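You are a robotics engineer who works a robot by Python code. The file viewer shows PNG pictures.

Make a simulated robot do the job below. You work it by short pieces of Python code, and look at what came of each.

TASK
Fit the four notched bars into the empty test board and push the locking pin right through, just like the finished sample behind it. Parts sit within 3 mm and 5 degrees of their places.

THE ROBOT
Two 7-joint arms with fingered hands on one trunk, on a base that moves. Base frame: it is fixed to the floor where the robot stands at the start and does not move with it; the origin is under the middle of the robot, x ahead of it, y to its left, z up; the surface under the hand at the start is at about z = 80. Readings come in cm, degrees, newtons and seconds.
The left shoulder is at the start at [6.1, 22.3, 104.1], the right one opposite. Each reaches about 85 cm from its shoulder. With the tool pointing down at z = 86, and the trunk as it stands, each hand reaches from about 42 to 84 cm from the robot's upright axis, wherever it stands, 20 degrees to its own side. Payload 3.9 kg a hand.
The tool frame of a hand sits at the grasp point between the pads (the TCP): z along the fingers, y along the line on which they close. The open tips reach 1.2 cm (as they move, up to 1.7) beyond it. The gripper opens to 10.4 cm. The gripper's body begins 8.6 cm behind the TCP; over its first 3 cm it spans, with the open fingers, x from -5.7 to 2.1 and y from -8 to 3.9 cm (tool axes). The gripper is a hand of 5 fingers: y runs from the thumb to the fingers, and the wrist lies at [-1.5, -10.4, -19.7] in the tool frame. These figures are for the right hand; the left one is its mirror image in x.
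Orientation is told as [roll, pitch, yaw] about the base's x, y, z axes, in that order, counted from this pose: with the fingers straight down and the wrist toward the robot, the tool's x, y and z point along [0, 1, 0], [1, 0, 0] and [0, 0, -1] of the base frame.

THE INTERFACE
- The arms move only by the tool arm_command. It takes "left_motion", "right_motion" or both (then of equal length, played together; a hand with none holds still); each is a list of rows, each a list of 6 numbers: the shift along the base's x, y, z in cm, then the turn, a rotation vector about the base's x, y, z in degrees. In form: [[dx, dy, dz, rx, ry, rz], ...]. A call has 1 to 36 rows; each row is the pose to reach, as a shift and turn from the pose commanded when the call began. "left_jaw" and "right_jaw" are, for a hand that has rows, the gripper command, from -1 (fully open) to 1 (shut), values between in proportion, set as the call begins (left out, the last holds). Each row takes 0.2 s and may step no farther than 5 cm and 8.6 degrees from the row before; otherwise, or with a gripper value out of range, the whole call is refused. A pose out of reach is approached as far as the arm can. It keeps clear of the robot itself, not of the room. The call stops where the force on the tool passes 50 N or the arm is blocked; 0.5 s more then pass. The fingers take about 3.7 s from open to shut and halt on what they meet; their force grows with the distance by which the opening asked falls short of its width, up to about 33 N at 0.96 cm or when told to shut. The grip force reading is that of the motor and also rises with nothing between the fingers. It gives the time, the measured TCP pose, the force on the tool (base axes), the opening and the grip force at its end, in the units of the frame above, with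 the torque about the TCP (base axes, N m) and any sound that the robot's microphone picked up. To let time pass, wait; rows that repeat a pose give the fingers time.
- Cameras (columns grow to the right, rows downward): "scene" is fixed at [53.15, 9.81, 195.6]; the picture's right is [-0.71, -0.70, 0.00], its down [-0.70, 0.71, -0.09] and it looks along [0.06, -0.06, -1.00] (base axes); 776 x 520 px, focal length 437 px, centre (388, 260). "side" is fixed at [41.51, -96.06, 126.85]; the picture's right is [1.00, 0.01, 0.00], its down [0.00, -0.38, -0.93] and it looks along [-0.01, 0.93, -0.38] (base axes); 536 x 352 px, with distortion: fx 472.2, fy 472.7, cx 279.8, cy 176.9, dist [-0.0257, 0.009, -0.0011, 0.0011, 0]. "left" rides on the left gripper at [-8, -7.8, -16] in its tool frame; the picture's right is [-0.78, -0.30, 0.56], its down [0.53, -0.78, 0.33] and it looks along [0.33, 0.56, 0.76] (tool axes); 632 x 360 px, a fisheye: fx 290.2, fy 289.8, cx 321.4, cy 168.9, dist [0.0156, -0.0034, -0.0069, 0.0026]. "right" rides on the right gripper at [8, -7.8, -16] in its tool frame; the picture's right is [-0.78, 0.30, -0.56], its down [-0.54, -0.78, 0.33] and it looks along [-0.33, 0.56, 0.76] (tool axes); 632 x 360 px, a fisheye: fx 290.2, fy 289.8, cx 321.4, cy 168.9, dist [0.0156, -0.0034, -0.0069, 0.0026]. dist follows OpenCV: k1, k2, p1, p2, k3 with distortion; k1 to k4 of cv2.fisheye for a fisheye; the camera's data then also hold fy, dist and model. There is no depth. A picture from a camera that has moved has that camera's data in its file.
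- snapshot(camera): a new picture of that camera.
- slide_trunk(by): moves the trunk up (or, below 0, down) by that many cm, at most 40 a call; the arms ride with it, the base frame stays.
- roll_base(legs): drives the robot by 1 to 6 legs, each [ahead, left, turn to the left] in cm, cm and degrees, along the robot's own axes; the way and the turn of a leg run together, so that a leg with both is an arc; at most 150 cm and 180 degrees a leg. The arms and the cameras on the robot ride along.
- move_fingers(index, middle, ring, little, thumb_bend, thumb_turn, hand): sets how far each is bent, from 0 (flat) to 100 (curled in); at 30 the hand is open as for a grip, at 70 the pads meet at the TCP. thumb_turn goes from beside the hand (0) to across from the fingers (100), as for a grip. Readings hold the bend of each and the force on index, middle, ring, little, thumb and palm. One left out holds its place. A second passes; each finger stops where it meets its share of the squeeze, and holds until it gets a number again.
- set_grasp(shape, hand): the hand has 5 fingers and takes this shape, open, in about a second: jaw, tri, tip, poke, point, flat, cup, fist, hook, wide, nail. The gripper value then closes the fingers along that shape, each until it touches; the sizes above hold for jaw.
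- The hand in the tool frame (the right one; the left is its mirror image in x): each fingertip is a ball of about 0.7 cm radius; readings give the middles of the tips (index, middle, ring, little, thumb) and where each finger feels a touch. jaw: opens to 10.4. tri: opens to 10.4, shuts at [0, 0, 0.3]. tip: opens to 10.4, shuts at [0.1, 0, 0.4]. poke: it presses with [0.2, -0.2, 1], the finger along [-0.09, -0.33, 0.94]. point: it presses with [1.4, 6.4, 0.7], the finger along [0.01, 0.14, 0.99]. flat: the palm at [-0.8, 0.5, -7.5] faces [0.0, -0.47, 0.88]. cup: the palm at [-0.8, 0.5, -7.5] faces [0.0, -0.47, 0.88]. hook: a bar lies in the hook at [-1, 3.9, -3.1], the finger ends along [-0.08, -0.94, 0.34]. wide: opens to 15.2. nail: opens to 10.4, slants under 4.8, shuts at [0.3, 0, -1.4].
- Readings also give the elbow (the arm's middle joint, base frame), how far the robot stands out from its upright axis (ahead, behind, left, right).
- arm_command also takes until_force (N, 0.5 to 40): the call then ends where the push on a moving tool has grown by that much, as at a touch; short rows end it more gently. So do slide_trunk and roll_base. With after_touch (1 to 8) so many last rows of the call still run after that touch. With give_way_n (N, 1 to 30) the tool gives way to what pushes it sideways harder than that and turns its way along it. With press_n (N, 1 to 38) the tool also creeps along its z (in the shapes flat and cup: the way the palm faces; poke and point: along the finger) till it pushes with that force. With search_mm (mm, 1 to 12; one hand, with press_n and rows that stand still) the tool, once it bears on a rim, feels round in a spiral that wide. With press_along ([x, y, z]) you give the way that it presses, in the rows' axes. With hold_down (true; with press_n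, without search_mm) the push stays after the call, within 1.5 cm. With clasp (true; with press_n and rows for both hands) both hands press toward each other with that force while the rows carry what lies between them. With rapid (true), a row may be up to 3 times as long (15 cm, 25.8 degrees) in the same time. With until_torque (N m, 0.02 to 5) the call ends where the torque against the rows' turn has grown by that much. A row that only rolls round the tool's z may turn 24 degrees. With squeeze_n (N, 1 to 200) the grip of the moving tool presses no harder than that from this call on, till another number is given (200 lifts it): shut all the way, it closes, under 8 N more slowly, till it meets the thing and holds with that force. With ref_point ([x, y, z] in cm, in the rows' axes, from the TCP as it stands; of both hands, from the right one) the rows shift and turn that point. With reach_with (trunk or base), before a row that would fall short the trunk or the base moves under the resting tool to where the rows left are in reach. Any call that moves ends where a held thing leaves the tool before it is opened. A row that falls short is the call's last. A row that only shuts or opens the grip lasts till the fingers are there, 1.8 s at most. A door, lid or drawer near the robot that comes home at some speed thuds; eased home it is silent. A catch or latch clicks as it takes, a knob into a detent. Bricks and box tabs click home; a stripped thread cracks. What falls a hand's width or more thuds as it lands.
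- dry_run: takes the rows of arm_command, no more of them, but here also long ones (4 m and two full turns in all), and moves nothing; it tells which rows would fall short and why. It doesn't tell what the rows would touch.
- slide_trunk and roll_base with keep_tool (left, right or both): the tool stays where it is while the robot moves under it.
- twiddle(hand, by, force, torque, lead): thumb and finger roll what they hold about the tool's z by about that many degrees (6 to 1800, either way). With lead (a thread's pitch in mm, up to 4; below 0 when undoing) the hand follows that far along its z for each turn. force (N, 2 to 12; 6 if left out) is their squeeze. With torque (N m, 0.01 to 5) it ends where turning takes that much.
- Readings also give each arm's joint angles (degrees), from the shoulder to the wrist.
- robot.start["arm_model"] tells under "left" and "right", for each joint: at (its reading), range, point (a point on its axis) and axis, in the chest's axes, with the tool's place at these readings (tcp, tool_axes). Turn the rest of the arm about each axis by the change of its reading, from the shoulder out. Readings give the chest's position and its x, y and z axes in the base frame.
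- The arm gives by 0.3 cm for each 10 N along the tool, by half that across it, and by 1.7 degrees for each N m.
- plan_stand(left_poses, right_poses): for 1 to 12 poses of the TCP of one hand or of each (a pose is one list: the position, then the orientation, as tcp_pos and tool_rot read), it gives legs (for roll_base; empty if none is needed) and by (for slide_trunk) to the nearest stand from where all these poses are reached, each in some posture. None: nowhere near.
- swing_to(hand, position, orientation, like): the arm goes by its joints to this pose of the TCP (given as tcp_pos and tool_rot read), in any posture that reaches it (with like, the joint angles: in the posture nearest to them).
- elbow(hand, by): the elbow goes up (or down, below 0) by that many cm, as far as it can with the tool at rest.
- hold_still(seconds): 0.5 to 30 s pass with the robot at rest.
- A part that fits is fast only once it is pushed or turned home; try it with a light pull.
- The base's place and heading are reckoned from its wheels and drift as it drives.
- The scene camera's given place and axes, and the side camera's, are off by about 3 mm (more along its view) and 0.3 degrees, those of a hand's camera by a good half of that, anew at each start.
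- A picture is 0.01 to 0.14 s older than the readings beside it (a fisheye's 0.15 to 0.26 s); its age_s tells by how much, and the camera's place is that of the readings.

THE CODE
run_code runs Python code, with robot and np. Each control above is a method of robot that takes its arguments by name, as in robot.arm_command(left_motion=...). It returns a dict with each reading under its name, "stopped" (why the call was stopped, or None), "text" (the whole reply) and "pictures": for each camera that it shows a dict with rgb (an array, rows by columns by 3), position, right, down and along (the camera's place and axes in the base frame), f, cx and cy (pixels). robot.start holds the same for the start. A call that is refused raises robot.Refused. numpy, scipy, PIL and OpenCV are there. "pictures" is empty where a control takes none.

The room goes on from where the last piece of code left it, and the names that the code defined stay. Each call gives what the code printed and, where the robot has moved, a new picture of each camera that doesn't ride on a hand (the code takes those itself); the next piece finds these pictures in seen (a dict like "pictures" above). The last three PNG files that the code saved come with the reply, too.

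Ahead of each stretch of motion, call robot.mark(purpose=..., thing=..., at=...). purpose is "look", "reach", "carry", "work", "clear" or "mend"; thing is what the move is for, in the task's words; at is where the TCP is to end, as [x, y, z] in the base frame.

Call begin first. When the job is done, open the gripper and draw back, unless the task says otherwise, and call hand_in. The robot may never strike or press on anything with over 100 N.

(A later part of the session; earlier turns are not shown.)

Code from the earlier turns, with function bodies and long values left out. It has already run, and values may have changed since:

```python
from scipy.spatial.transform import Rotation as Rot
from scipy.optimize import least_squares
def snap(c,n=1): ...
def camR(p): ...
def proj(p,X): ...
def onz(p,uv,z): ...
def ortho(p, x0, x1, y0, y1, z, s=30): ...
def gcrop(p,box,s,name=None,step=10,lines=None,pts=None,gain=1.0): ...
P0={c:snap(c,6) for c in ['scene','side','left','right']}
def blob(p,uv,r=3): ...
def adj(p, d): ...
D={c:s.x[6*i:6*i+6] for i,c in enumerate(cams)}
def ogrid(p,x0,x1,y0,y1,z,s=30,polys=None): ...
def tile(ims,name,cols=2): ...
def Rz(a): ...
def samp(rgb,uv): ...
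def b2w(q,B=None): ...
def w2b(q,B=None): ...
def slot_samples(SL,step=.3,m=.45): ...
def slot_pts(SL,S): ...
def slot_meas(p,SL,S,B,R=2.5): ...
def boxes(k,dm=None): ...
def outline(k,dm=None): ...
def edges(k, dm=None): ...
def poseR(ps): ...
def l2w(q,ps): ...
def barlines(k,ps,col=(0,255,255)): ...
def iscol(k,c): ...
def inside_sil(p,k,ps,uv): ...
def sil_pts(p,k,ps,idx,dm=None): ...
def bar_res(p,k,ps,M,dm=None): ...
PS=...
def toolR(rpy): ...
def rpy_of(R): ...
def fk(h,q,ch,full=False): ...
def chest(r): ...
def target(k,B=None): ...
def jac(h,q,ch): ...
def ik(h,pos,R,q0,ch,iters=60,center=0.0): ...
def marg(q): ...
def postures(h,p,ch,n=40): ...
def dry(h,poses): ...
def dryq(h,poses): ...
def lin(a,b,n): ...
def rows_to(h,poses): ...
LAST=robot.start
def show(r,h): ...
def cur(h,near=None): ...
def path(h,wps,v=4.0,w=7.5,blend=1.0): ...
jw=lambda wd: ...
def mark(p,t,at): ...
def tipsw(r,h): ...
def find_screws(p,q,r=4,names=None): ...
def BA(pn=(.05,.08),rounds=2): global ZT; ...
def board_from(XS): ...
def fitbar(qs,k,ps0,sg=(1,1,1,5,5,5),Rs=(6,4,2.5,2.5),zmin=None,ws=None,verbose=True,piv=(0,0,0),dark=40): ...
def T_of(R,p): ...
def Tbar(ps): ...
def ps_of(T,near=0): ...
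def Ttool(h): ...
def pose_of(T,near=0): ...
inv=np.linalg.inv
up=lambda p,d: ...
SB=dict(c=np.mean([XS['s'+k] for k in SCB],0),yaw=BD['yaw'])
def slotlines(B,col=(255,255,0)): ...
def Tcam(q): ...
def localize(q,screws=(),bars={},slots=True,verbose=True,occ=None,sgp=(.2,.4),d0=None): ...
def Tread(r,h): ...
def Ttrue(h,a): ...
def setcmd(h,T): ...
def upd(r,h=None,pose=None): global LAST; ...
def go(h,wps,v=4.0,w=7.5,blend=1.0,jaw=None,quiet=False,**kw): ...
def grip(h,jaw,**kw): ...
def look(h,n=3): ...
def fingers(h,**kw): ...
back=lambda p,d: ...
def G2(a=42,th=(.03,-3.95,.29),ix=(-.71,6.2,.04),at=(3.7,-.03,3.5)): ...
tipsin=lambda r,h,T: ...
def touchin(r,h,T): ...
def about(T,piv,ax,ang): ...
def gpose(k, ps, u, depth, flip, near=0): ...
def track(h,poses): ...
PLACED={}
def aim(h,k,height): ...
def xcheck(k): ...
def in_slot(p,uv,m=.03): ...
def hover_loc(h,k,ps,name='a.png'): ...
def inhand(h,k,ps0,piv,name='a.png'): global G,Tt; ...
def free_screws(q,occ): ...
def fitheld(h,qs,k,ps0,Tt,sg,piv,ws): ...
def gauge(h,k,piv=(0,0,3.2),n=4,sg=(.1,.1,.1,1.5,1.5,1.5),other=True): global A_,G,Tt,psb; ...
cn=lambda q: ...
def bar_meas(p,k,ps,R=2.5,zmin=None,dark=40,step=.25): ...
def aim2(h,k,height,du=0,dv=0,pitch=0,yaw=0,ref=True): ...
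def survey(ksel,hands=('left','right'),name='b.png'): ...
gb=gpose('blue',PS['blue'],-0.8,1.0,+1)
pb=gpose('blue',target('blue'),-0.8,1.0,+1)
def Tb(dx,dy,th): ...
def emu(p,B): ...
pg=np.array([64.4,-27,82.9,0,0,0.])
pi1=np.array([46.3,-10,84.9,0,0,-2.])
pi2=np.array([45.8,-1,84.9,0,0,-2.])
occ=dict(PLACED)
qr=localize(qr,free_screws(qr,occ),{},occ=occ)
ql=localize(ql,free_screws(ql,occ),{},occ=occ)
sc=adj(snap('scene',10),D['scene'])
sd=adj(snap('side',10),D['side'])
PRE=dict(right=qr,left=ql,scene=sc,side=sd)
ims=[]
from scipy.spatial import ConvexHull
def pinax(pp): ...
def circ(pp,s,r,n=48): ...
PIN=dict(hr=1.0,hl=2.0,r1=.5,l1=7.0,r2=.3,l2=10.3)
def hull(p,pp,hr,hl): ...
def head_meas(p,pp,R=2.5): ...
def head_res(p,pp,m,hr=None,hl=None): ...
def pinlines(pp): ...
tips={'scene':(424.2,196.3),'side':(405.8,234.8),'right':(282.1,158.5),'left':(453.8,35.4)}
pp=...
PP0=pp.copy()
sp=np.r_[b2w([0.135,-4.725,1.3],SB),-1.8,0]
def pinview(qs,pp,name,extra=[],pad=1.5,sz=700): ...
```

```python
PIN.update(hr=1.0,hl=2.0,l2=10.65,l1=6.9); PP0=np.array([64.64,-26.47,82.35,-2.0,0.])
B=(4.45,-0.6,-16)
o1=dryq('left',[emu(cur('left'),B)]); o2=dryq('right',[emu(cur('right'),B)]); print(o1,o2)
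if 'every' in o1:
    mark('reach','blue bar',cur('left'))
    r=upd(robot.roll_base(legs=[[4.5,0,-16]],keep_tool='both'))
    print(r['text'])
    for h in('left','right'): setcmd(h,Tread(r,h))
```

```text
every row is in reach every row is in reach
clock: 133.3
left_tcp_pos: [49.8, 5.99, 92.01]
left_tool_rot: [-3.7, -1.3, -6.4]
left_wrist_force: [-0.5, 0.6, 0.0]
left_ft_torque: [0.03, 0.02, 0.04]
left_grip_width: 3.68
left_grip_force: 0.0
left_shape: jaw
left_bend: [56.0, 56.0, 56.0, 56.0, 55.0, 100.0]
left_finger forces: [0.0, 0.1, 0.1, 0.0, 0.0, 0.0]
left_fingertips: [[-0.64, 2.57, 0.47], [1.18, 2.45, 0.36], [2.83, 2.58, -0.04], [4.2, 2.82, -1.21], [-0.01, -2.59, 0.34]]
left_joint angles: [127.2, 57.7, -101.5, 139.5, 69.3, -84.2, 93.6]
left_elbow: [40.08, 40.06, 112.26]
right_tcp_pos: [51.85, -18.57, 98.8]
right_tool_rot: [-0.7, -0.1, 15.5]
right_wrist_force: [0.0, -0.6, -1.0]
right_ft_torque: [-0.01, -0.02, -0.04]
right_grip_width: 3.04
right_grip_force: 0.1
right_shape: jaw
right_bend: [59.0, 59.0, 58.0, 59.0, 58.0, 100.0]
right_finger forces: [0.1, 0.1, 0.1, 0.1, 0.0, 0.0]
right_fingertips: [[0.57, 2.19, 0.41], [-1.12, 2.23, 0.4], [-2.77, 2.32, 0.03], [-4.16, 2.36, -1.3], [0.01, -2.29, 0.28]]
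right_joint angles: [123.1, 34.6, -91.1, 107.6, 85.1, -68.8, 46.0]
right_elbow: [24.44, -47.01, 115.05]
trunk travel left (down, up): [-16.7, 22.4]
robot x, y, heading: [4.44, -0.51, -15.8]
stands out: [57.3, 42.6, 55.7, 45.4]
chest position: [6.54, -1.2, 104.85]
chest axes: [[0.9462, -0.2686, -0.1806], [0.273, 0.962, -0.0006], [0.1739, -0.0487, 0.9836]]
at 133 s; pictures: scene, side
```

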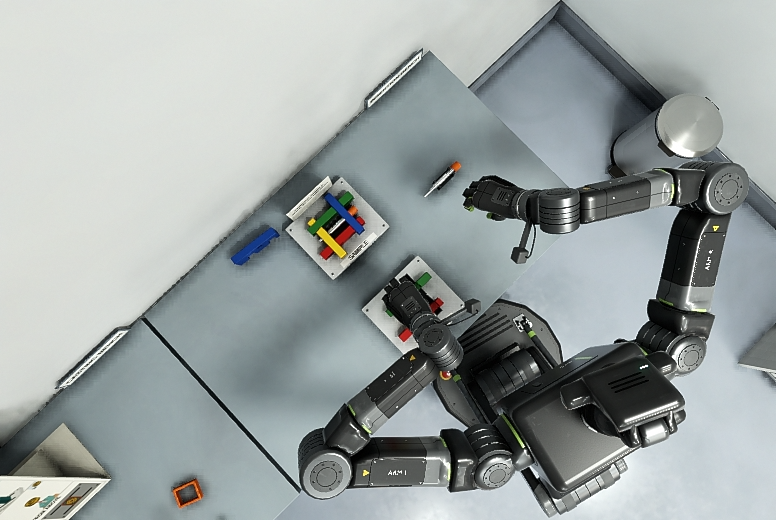

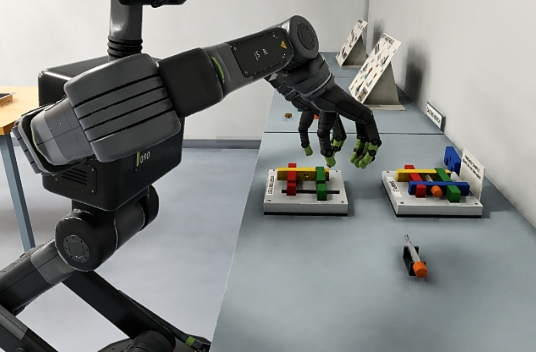

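```python
occ=dict(PLACED)
for h in('left','right'):
    q=look(h,4); a=localize(q,free_screws(q,occ),{},occ=occ,sgp=(.3,.4))
    print(h,pose_of(Ttrue(h,a))-pose_of(Tread(LAST,h)))
    if h=='left': ql=a
s2=snap('scene',1); print(s2['position'],P0['scene']['position'])
ps=fitbar([PRE['scene'],PRE['side'],PRE['left'],ql],'blue',PS['blue'],sg=(1,1,.02,5,.1,.1),Rs=(2.5,2.5))
# wall line
for uv in [(230,243),(260,213),(200,272),(330,146)]: print(onz(sc,np.array(uv,float),80.22))
tile([gcrop(sc,(210,190,310,290),7,step=10,lines=barlines('blue',ps)+[([93,0,80.22],[93,50,80.22])]),gcrop(ql,(150,80,250,180),7,step=10,lines=barlines('blue',ps)+[([93,0,80.22],[93,50,80.22])])],'a.png')
print(boxes('blue'))
```

```text
loc [-0.02 -0.09  0.27  0.12  0.29  0.02] slots 44 0.16 {'FR': array([ 0.23, -0.44]), 'NR': array([ 0.75, -0.07])}
left [ 0.15 -0.13 -0.08 -0.01  0.06 -0.17]
loc [-0.13  0.06  0.09 -0.08 -0.11  0.08] slots 44 0.16 {'FR': array([0.66, 0.31]), 'FL': array([ 0.25, -0.09]), 'NR': array([0.41, 0.91])}
right [-0.03  0.08 -0.02  0.28  0.08 -0.13]
[ 53.15   9.81 195.6 ] [ 53.15   9.81 195.6 ]
blue [87.24 23.67 79.97 82.17  0.07  0.08] n [152, 94, 83, 88] rms [0.19 0.52 0.21 0.3 ] sd [0.02 0.02 0.02 0.15 0.13 0.12]
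[93.41 29.01 80.22]
[93.5  17.75 80.22]
[93.52 39.95 80.22]
[93.11 -8.45 80.22]
[(np.float64(-5.519366043279974), np.float64(-4.47158980342145), 0, 4.55), (np.float64(-4.47158980342145), np.float64(-2.2984101965785495), np.float64(2.370794642556085), 4.55), (np.float64(-2.2984101965785495), np.float64(2.2984101965785495), 0, 4.55), (np.float64(2.2984101965785495), np.float64(4.47158980342145), np.float64(2.370794642556085), 4.55), (np.float64(4.47158980342145), np.float64(7.489366043279975), 0, 4.55)]
at 133 s; pictures: a.png
```

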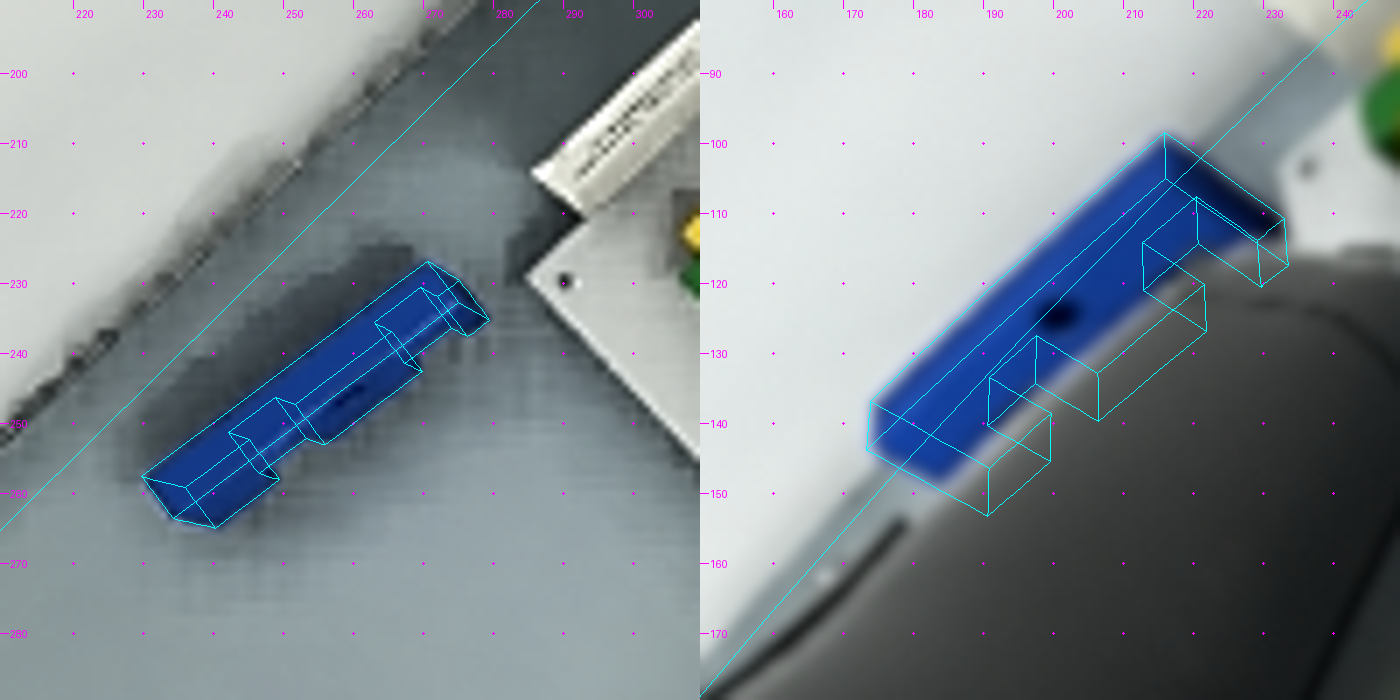

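```python
PS['blue']=np.array([87.2,23.64,80.22,82.3,0,0])
gb=gpose('blue',PS['blue'],0.1,1.0,+1)
mark('reach','blue bar',gb)
r=upd(robot.set_grasp(shape='tri',hand='left')); print(r['left_fingertips'],r['left_bend'],r['left_grip_width'])
wps=[np.r_[66,16,95.5,0,0,-7],np.r_[82,23,93,0,0,-7.7],up(gb,4.2)]
ps=path('left',wps,v=3.6); print(len(ps)); o=dryq('left',ps); print(o)
if 'every' in o:
    r=go('left',wps,v=3.6,jaw=jw(4.0))
    Tt,e=hover_loc('left','blue',PS['blue'])
    sd=adj(snap('side',4),D['side']); sc=adj(snap('scene',4),D['scene'])
    tp=list(tipsin(LAST,'left',Tt))
    tile([gcrop(sd,(400,90,500,190),7,step=0,lines=barlines('blue',PS['blue']),pts=tp),gcrop(sc,(205,195,305,295),7,step=0,lines=barlines('blue',PS['blue']),pts=tp)],'b.png')
```

```text
[[-0.94, 5.82, 0.29], [0.9, 5.83, 0.44], [2.51, -0.78, -5.22], [3.59, -0.92, -5.7], [0.09, -5.89, 0.14]] [31.0, 31.0, 93.0, 93.0, 33.0, 97.0] 10.3
15
every row is in reach
aim [87.21 23.74 87.97  0.    0.   -7.7 ] 15 rows
stopped: None clock 138.2
   tcp_pos [87.29, 23.54, 87.79]
   tool_rot [0.0, -0.1, -7.6]
   wrist_force [-0.7, 0.7, -0.1]
   ft_torque [0.0, -0.02, -0.01]
   grip_width 3.96
   grip_force 0.1
   finger forces [0.1, 0.0, 0.0, 0.0, 0.0, 0.0]
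   fingertips [[-1.0, 2.69, 0.45], [0.9, 2.74, 0.4], [2.48, -0.76, -5.46], [3.69, -0.84, -6.1], [-0.02, -2.86, 0.3]]
   joint angles [106.6, 40.4, -97.6, 37.2, 92.1, -54.6, 5.8]
   elbow [46.95, 31.2, 106.83]
   chest [6.84, -1.09, 104.83] {"left joints allow a turn about the tool's z of": [10.0, -50.0]}
loc [ 0.05 -0.06  0.23  0.18  0.02  0.02] slots 0 None {}
tool [87.38 23.5  87.71  0.03 -0.22 -7.77] tcp in bar [-0.12 -0.2   7.49]
at 138 s; pictures: scene, side, a.png, b.png
```

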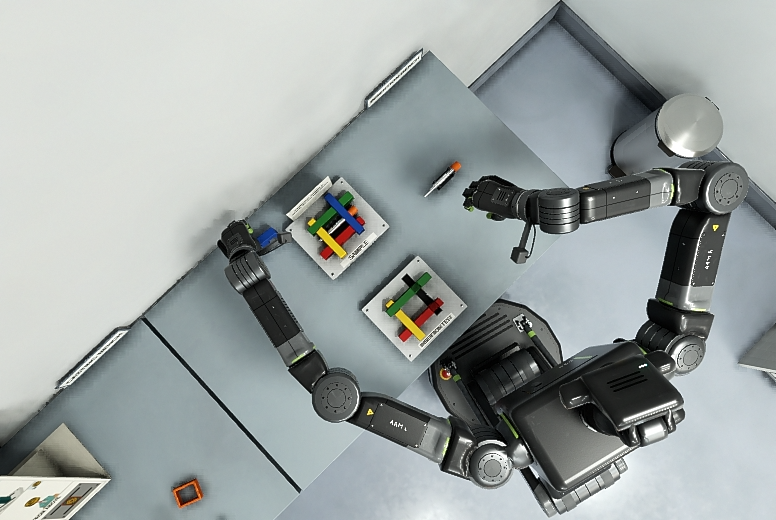

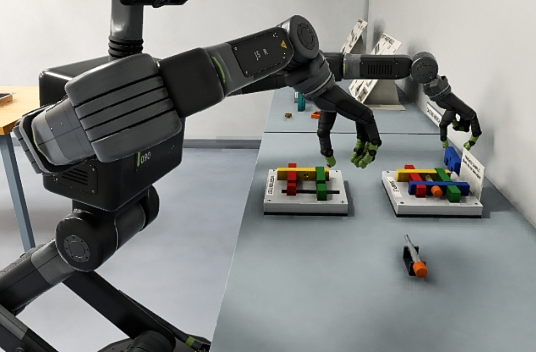

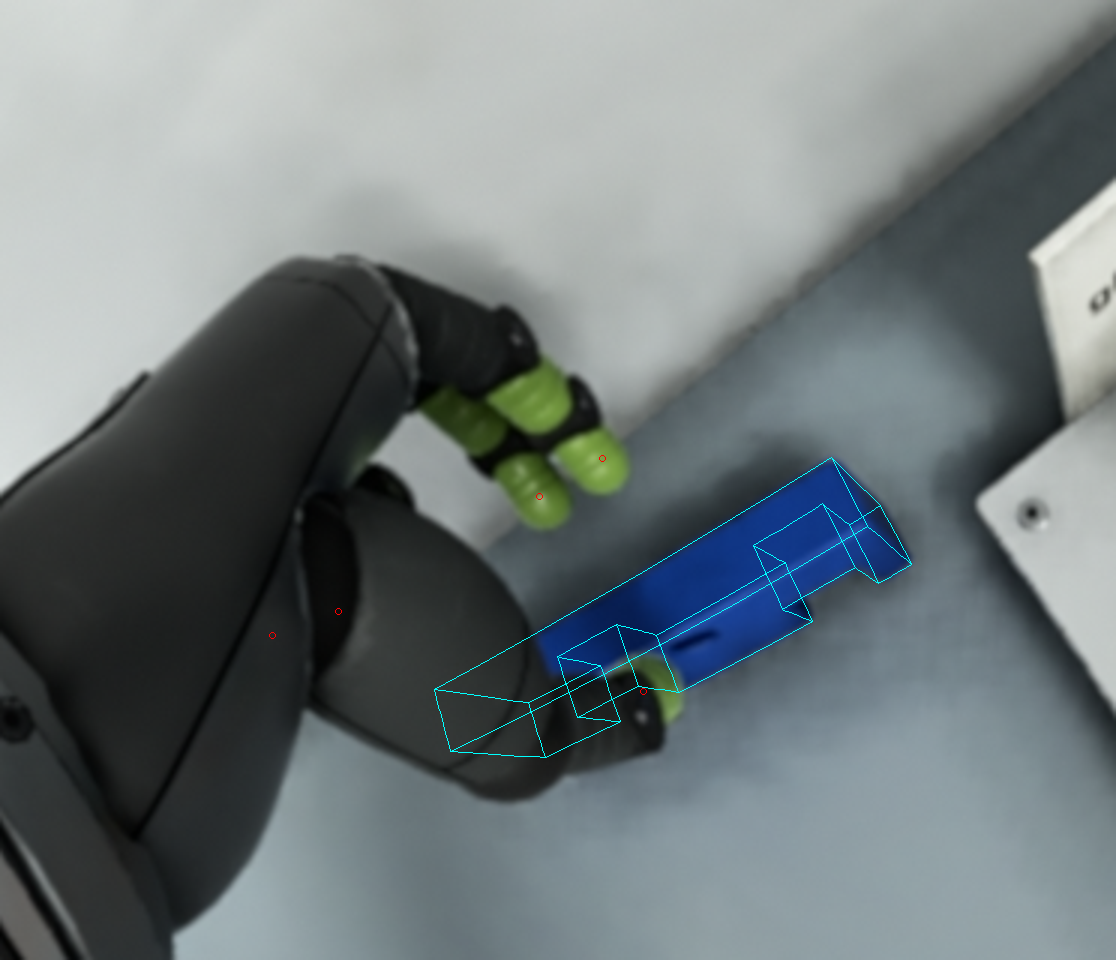

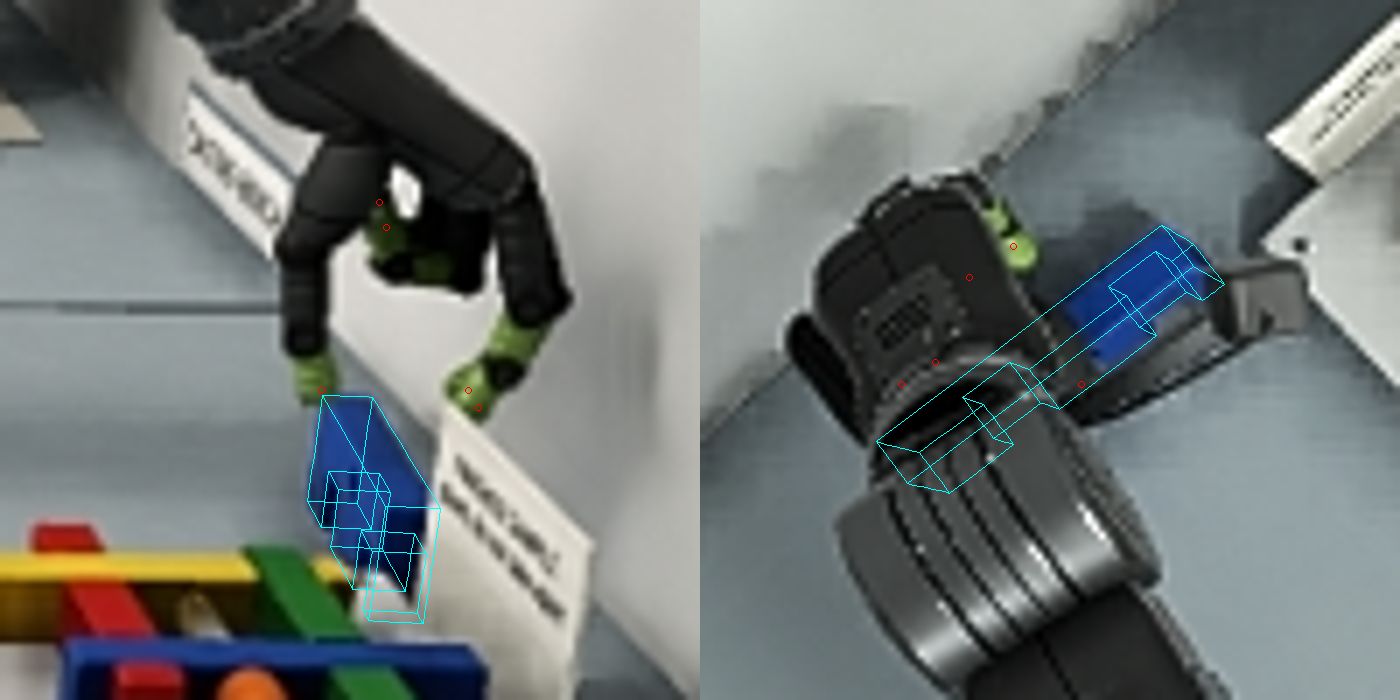

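```python
p=cur('left'); p[:3]+=poseR(PS['blue'])@(np.array([0.03,-0.15,3.55])-e)
mark('reach','blue bar',p)
r=go('left',[p],v=2.0,quiet=True); print(r['stopped'],r['left_wrist_force'],r['left_tcp_pos'])
Tt,e=hover_loc('left','blue',PS['blue'])
if not r['stopped'] and abs(e[0])<.3 and abs(e[1]+.15)<.25 and 3.3<e[2]<3.75:
    r=grip('left',jw(1.0),squeeze_n=12)
    Tt=Ttrue('left',look('left',1)); G=inv(Tt)@Tbar(PS['blue']); ps=inhand('left','blue',None,(0,0,3.2))
```

```text
None [0.5, -0.5, 0.3] [87.17, 23.63, 83.93]
loc [ 0.05 -0.16 -0.15  0.03 -0.01  0.01] slots 0 None {}
tool [87.29 23.41 84.08  0.1  -0.15 -7.62] tcp in bar [-0.22 -0.12  3.86]
at 139 s; pictures: scene, side, a.png
```

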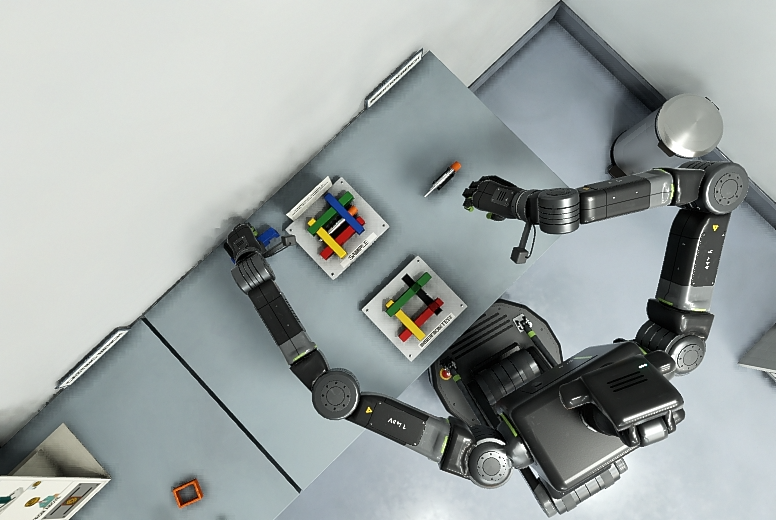

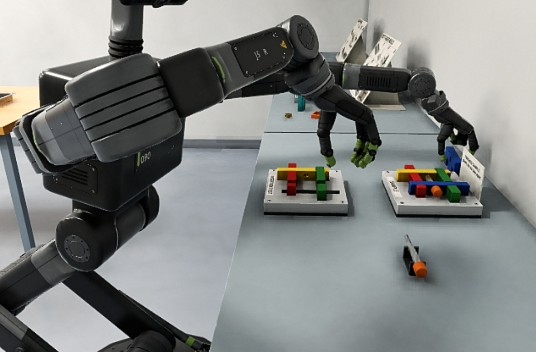

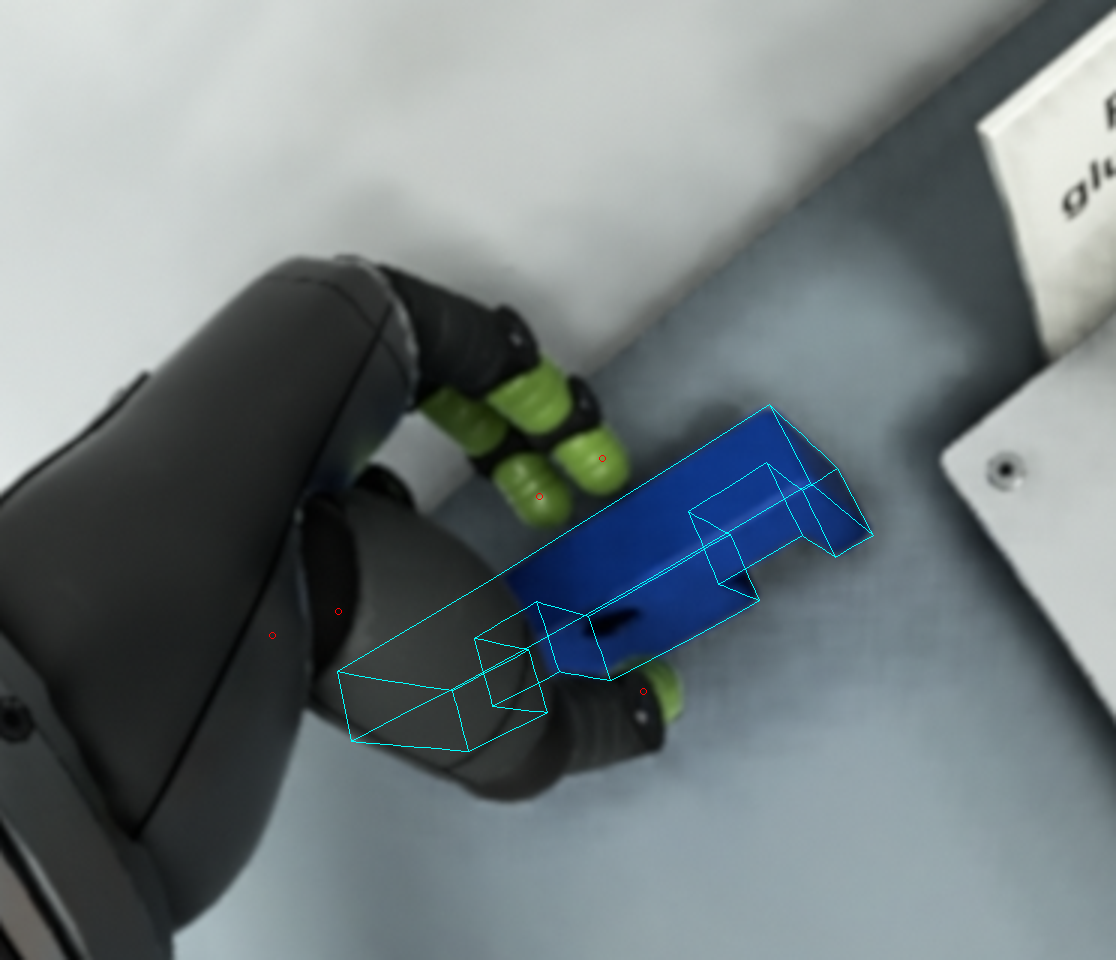

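```python
p=cur('left'); p[:3]+=[0.05,0.15,-0.25]
mark('reach','blue bar',p)
r=upd(robot.arm_command(left_motion=rows_to('left',[p]*6),left_jaw=float(jw(1.0)),squeeze_n=12),'left',p); show(r,'left')
Tt=Ttrue('left',look('left',1)); G=inv(Tt)@Tbar(PS['blue']); ps=inhand('left','blue',None,(0,0,3.2))
```

```text
stopped: None clock 141.0
   tcp_pos [87.09, 23.69, 83.64]
   tool_rot [0.0, -0.1, -7.6]
   wrist_force [-0.2, -0.5, -0.7]
   ft_torque [0.02, -0.02, 0.0]
   grip_width 1.34
   grip_force 11.9
   finger forces [6.4, 4.2, 0.1, 0.1, 11.8, 0.0]
   fingertips [[-0.76, 1.3, 0.4], [0.89, 1.15, 0.4], [2.47, -0.73, -6.34], [3.54, -0.74, -6.78], [0.01, -1.49, 0.16]]
   joint angles [102.2, 40.9, -96.7, 38.0, 91.2, -50.6, 6.6]
   elbow [46.68, 31.43, 104.8]
   chest [6.84, -1.09, 104.83] {'left_mean force': [0.16, 0.08, 0.31], 'left_touch': [[-0.95, 0.82, 0.36], [0.96, 0.69, 0.37], None, None, [-0.11, -1.17, 0.2]], 'right_mean force': [0.27, 0.08, 0.05], "left joints allow a turn about the tool's z of": [10.0, -60.0]}
blue [86.91 23.77 80.13 85.33  1.97 -0.06] n [96] rms [0.32] sd [0.02 0.02 0.04 0.15 0.27 0.3 ]
touch in bar [array([-1.09, -1.04,  3.23]), array([ 0.83, -1.01,  3.22]), None, None, array([-0.14,  0.9 ,  3.32])] tcp in bar [-0.09 -0.26  3.56]
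tool pose at place [ 46.52   3.07  84.74   0.06  -2.06 -94.79]
at 141 s; pictures: scene, side, a.png
```

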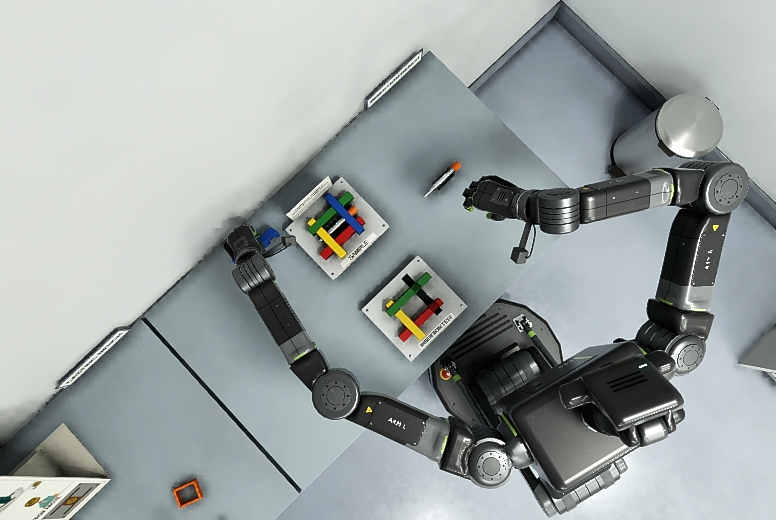

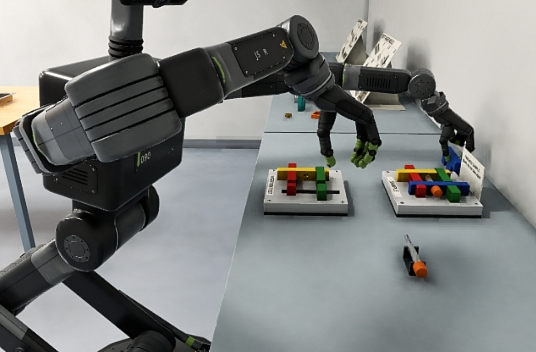

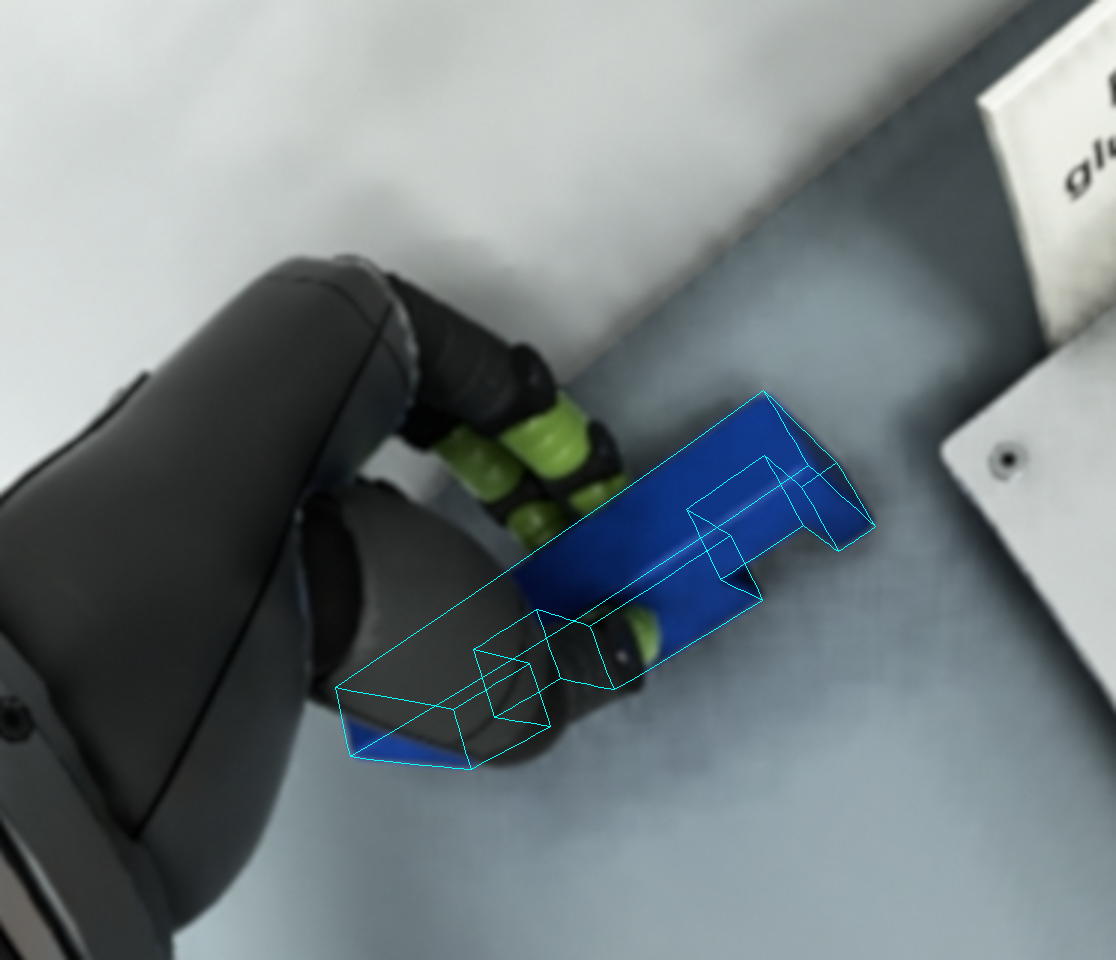

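```python
pl=pose_of(Tbar(target('blue'))@inv(G),-90); hv=up(pl,5.2)
mark('carry','blue bar',pl)
p1=cur('left'); p1[:3]+=[-0.6,0.2,3.0]
r=go('left',[p1],v=1.6,quiet=True); print(r['stopped'],r['left_grip_width'],r['left_finger forces'],r['left_touch'])
wps=[np.r_[80,24,92,0,0,-17],np.r_[62,17,93,0,-1,-58],up(hv,2.2),hv]
ps=path('left',wps,v=3.4,w=6.5); o=dryq('left',ps); print(len(ps),o)
try: print(track('left',ps))
except Exception as ex: print(ex)
if not r['stopped'] and r['left_finger forces'][4]>8 and 'every' in o:
    r=go('left',wps,v=3.4,w=6.5)
    inhand('left','blue',None,(0,0,3.2),'b.png'); gauge('left','blue')
```

```text
None 1.32 [6.0, 4.4, 0.0, 0.1, 11.6, 0.0] [[-0.9, 0.73, 0.4], [0.87, 0.76, 0.38], None, None, [-0.11, -1.17, 0.16]]
18 every row is in reach
[[106.6   43.84 -98.9   43.1   91.77 -53.45   7.66  46.13  33.04 106.69   0.  ]
 [108.97  48.53 -98.84  51.72  90.52 -55.06   8.95  44.82  35.46 107.44   0.  ]
 [111.8   53.61 -98.27  60.74  89.95 -57.56   9.04  43.15  37.97 108.16   0.  ]
 [113.38  57.97 -97.21  68.61  90.49 -59.32   7.41  41.6   39.99 108.32   0.  ]
 [113.61  61.78 -96.    75.88  92.03 -59.95   4.3   40.21  41.64 108.02   0.  ]
 [113.6   65.06 -94.76  82.25  94.08 -60.61   0.73  38.93  42.98 107.68   0.  ]
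 [113.47  67.9  -93.54  87.93  96.51 -61.34  -3.07  37.78  44.07 107.36   0.  ]
 [113.28  70.35 -92.36  93.07  99.19 -62.16  -6.97  36.74  44.97 107.07   0.  ]
 [113.06  72.44 -91.22  97.79 102.05 -63.05 -10.85  35.82  45.69 106.81   0.  ]
 [112.8   73.97 -90.18 102.2  104.83 -63.83 -14.35  35.13  46.2  106.62   0.  ]
 [112.33  74.09 -89.44 106.36 106.79 -63.84 -16.34  35.09  46.24 106.54   0.  ]
 [111.81  73.43 -88.8  110.21 108.45 -63.55 -17.81  35.41  46.02 106.54   0.  ]
 [111.28  72.24 -88.17 113.72 109.97 -63.16 -19.12  35.96  45.61 106.58   0.  ]
 [110.75  70.49 -87.56 116.88 111.32 -62.67 -20.23  36.76  44.99 106.66   0.  ]
 [110.21  68.13 -86.97 119.69 112.47 -62.08 -21.12  37.79  44.13 106.78   0.  ]
 [109.53  65.34 -86.52 122.06 113.2  -61.26 -21.82  38.97  43.04 106.85   0.  ]
 [107.78  64.45 -87.11 123.34 111.94 -59.58 -22.46  39.41  42.66 106.42   0.  ]
 [106.76  64.47 -87.36 123.66 111.07 -58.84 -22.69  39.44  42.66 106.13   0.  ]]
aim [ 46.52   3.07  89.94   0.06  -2.06 -94.79] 18 rows
stopped: None clock 147.0
   tcp_pos [46.43, 2.89, 89.98]
   tool_rot [0.0, -2.2, -94.4]
   wrist_force [0.9, 0.2, -0.7]
   ft_torque [-0.02, 0.04, 0.0]
   grip_width 1.32
   grip_force 11.3
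   finger forces [5.8, 3.9, 0.0, 0.1, 11.2, 0.0]
   fingertips [[-0.9, 1.16, 0.42], [0.89, 1.15, 0.4], [2.54, -0.35, -6.61], [3.7, -0.64, -6.95], [0.01, -1.49, 0.16]]
   joint angles [111.9, 64.5, -92.5, 124.0, 112.6, -57.0, -22.9]
   elbow [39.5, 42.34, 107.35]
   chest [6.58, -1.17, 104.76] {'left_touch': [[-0.92, 0.9, 0.45], [0.89, 0.66, 0.39], None, None, [-0.11, -1.16, 0.12]], "left joints allow a turn about the tool's z of": [170.0, -200.0]}
blue [46.3   3.09 86.34 -3.1  -1.09  1.49] n [92] rms [0.23] sd [0.02 0.02 0.04 0.15 0.28 0.26]
touch in bar [array([-0.97, -1.25,  3.05]), array([ 0.84, -1.06,  3.16]), None, None, array([-0.12,  0.79,  3.37])] tcp in bar [-0.04 -0.37  3.51]
tool pose at place [ 46.57   2.96  84.69   1.6   -0.99 -93.38]
loc [-0.39 -0.04  0.08  0.06  0.01  0.06] slots 19 0.1 {'NL': array([0.19, 0.12]), 'NR': array([0.19, 0.07])}
loc [-0.09  0.01  0.17 -0.06 -0.17 -0.02] slots 23 0.16 {'FR': array([0.84, 0.49]), 'NR': array([0.53, 0.84])}
as before in hand ends off slot (u,v,height): [array([-0.04, -0.33,  3.49]), array([-0.04, -0.64,  3.15])] angles [-1.38 -1.11  1.49]
blue [46.59  2.83 86.51 -2.95 -1.62  1.17] n [94, 83, 146, 110] med [0.13 0.27 0.23 0.26] sd [0.01 0.01 0.01 0.07 0.19 0.12]
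new fit ends off slot (u,v,height): [array([-0.02, -0.38,  3.45]), array([-0.02, -0.64,  3.18])] angles [-1.14 -1.62  1.17]
tool [ 46.61   2.57  90.04   0.15  -2.14 -94.71] cmd [ 46.52   3.07  89.94   0.06  -2.06 -94.79]
at 147 s; pictures: scene, side, b.png, a.png
```

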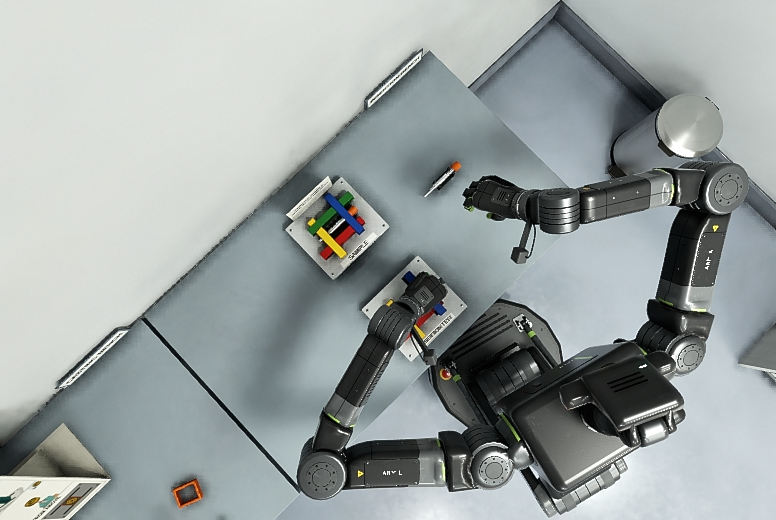

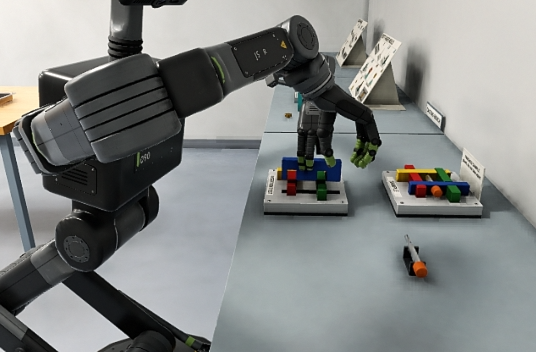

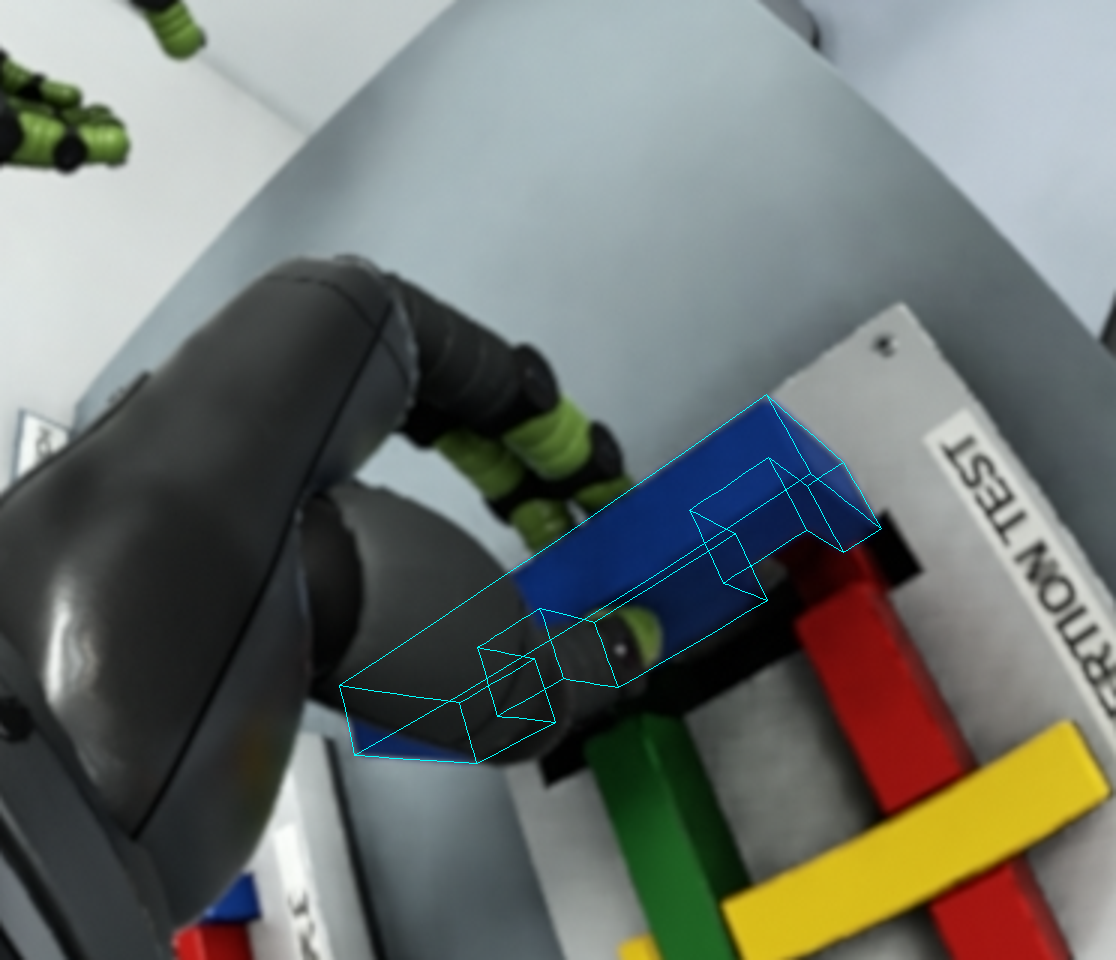

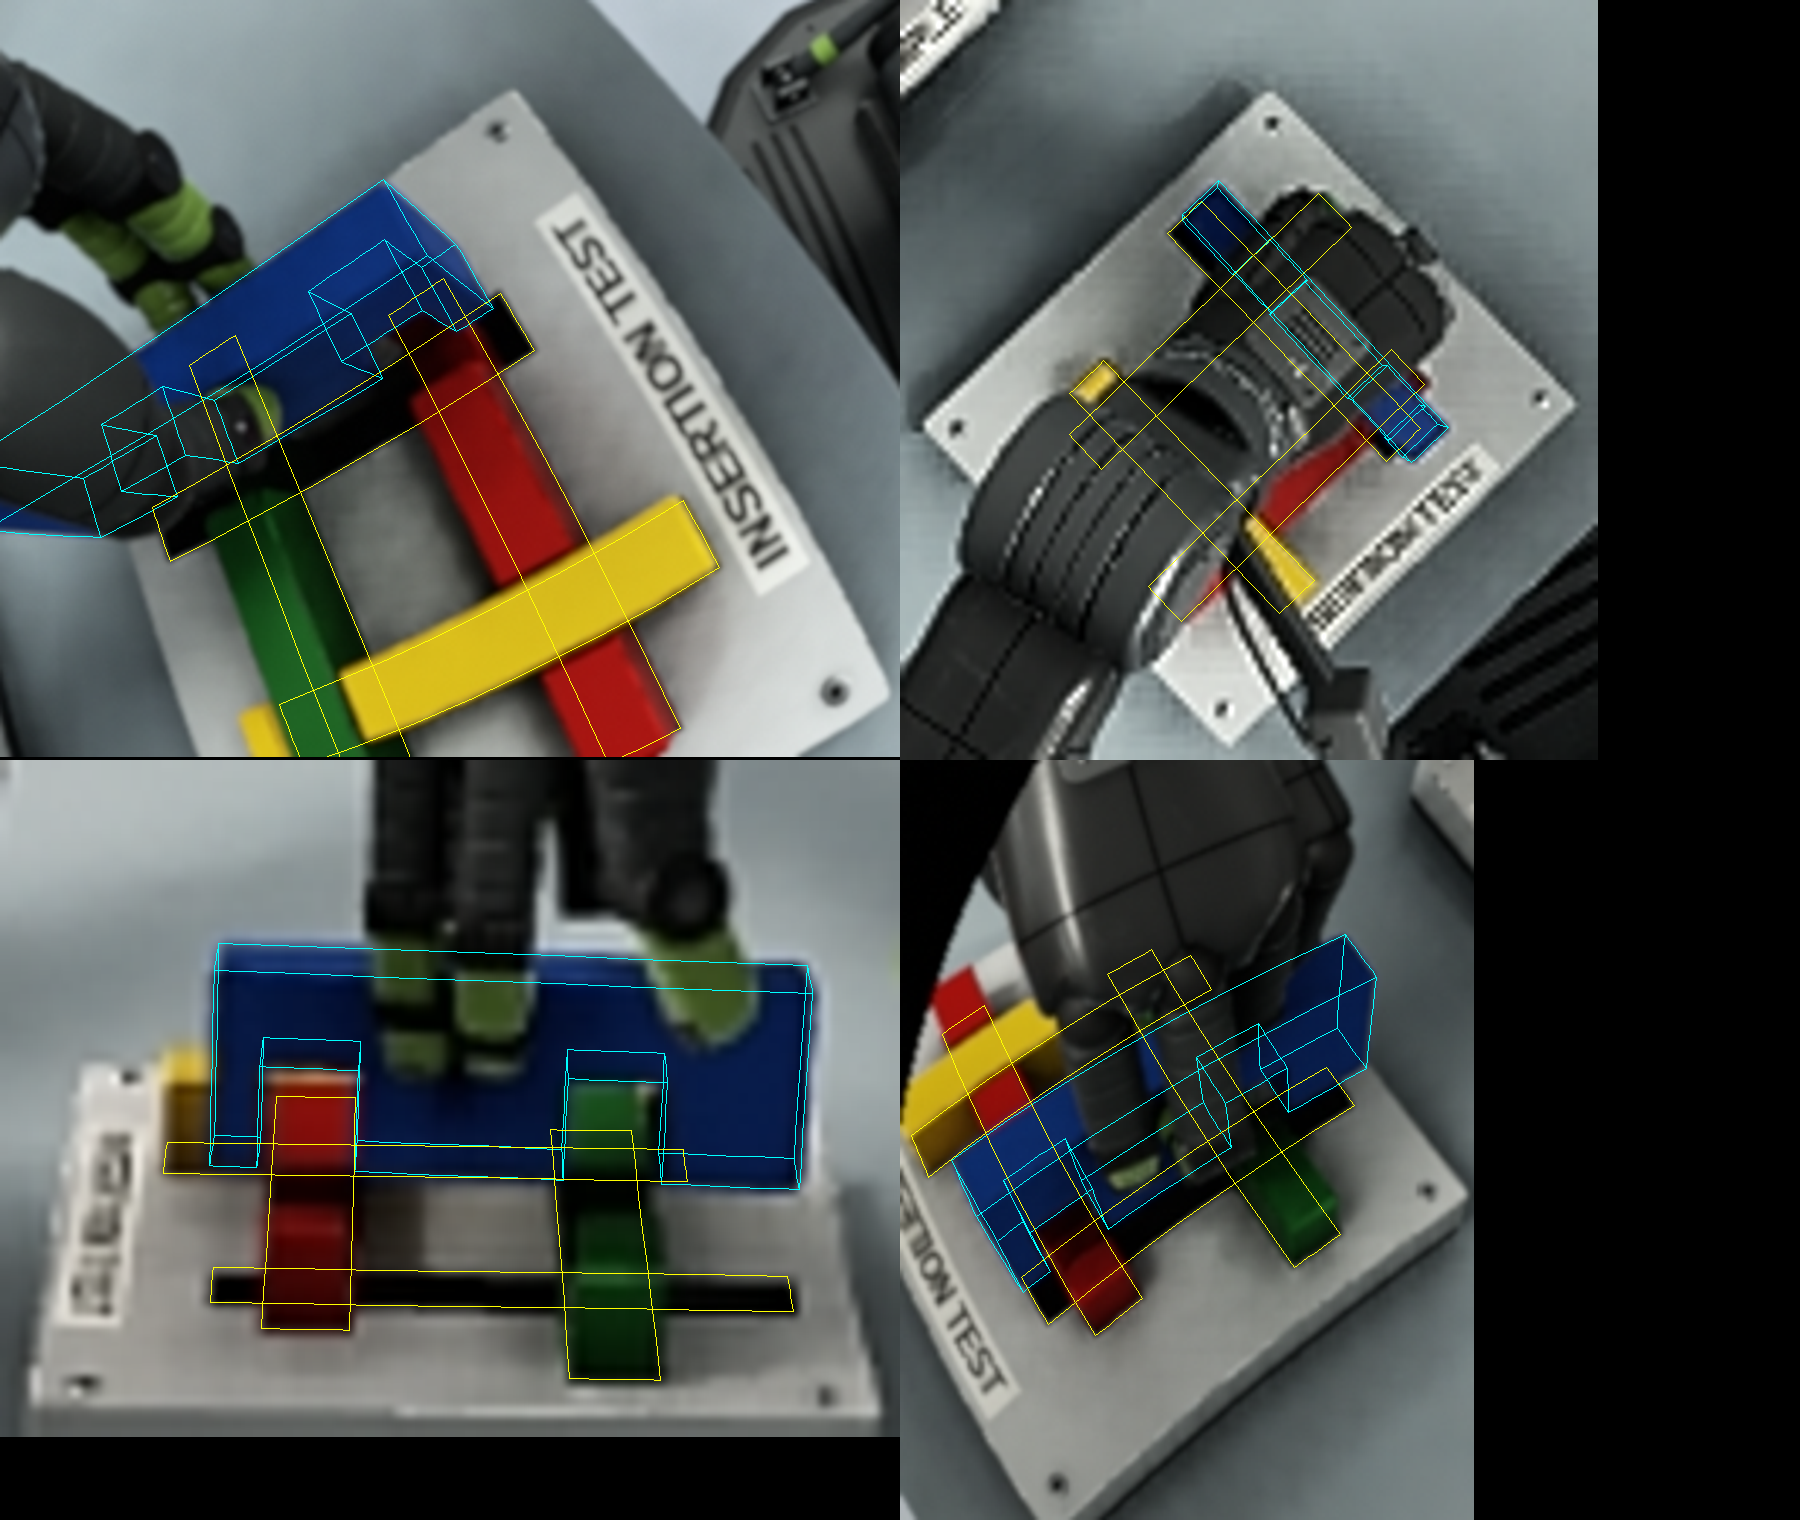

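```python
p=aim2('left','blue',0.5,du=-0.04)
mark('carry','blue bar',up(p,-2.5))
r=go('left',[up(p,1.8),p],v=1.0,until_force=5); gauge('left','blue')
```

```text
aim [ 46.53   2.97  87.19   1.27  -0.49 -93.6 ] 5 rows
stopped: None clock 148.9
   tcp_pos [46.32, 3.16, 86.93]
   tool_rot [1.3, -0.4, -93.8]
   wrist_force [-0.4, -0.5, -0.6]
   ft_torque [0.01, 0.02, -0.02]
   grip_width 1.38
   grip_force 12.0
   finger forces [7.1, 3.9, 0.0, 0.1, 12.8, 0.0]
   fingertips [[-0.87, 1.26, 0.42], [0.84, 1.17, 0.28], [2.54, -0.35, -6.61], [3.7, -0.64, -6.95], [-0.16, -1.37, 0.19]]
   joint angles [109.2, 64.8, -94.6, 125.9, 106.3, -54.6, -21.1]
   elbow [38.96, 42.78, 106.16]
   chest [6.58, -1.18, 104.76] {'left_touch': [[-0.92, 0.82, 0.42], [0.85, 0.68, 0.3], None, None, [-0.14, -1.27, 0.11]], "left joints allow a turn about the tool's z of": [180.0, -60.0]}
loc [-0.27  0.05  0.18  0.11 -0.27  0.27] slots 0 None {'NL': array([-0.07,  0.  ]), 'NR': array([ 0.02, -0.01])}
loc [-0.04  0.04  0.06 -0.09  0.01 -0.07] slots 0 None {'FR': array([-0.05,  0.05]), 'NR': array([ 0.05, -0.03])}
as before in hand ends off slot (u,v,height): [array([0.03, 0.03, 0.34]), array([ 0.03, -0.07,  0.45])] angles [-0.42 -0.18 -0.46]
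blue [46.57  3.33 83.51 -0.23  0.56  0.55] n [81, 76, 81, 73] med [0.15 0.22 0.1  0.13] sd [0.01 0.02 0.01 0.07 0.29 0.14]
new fit ends off slot (u,v,height): [array([-0.05, -0.15,  0.39]), array([-0.06,  0.21,  0.26])] angles [1.58 0.56 0.55]
tool [ 46.57   2.96  87.08   1.73  -0.65 -94.03] cmd [ 46.53   2.97  87.19   1.27  -0.49 -93.6 ]
at 149 s; pictures: scene, side, a.png
```

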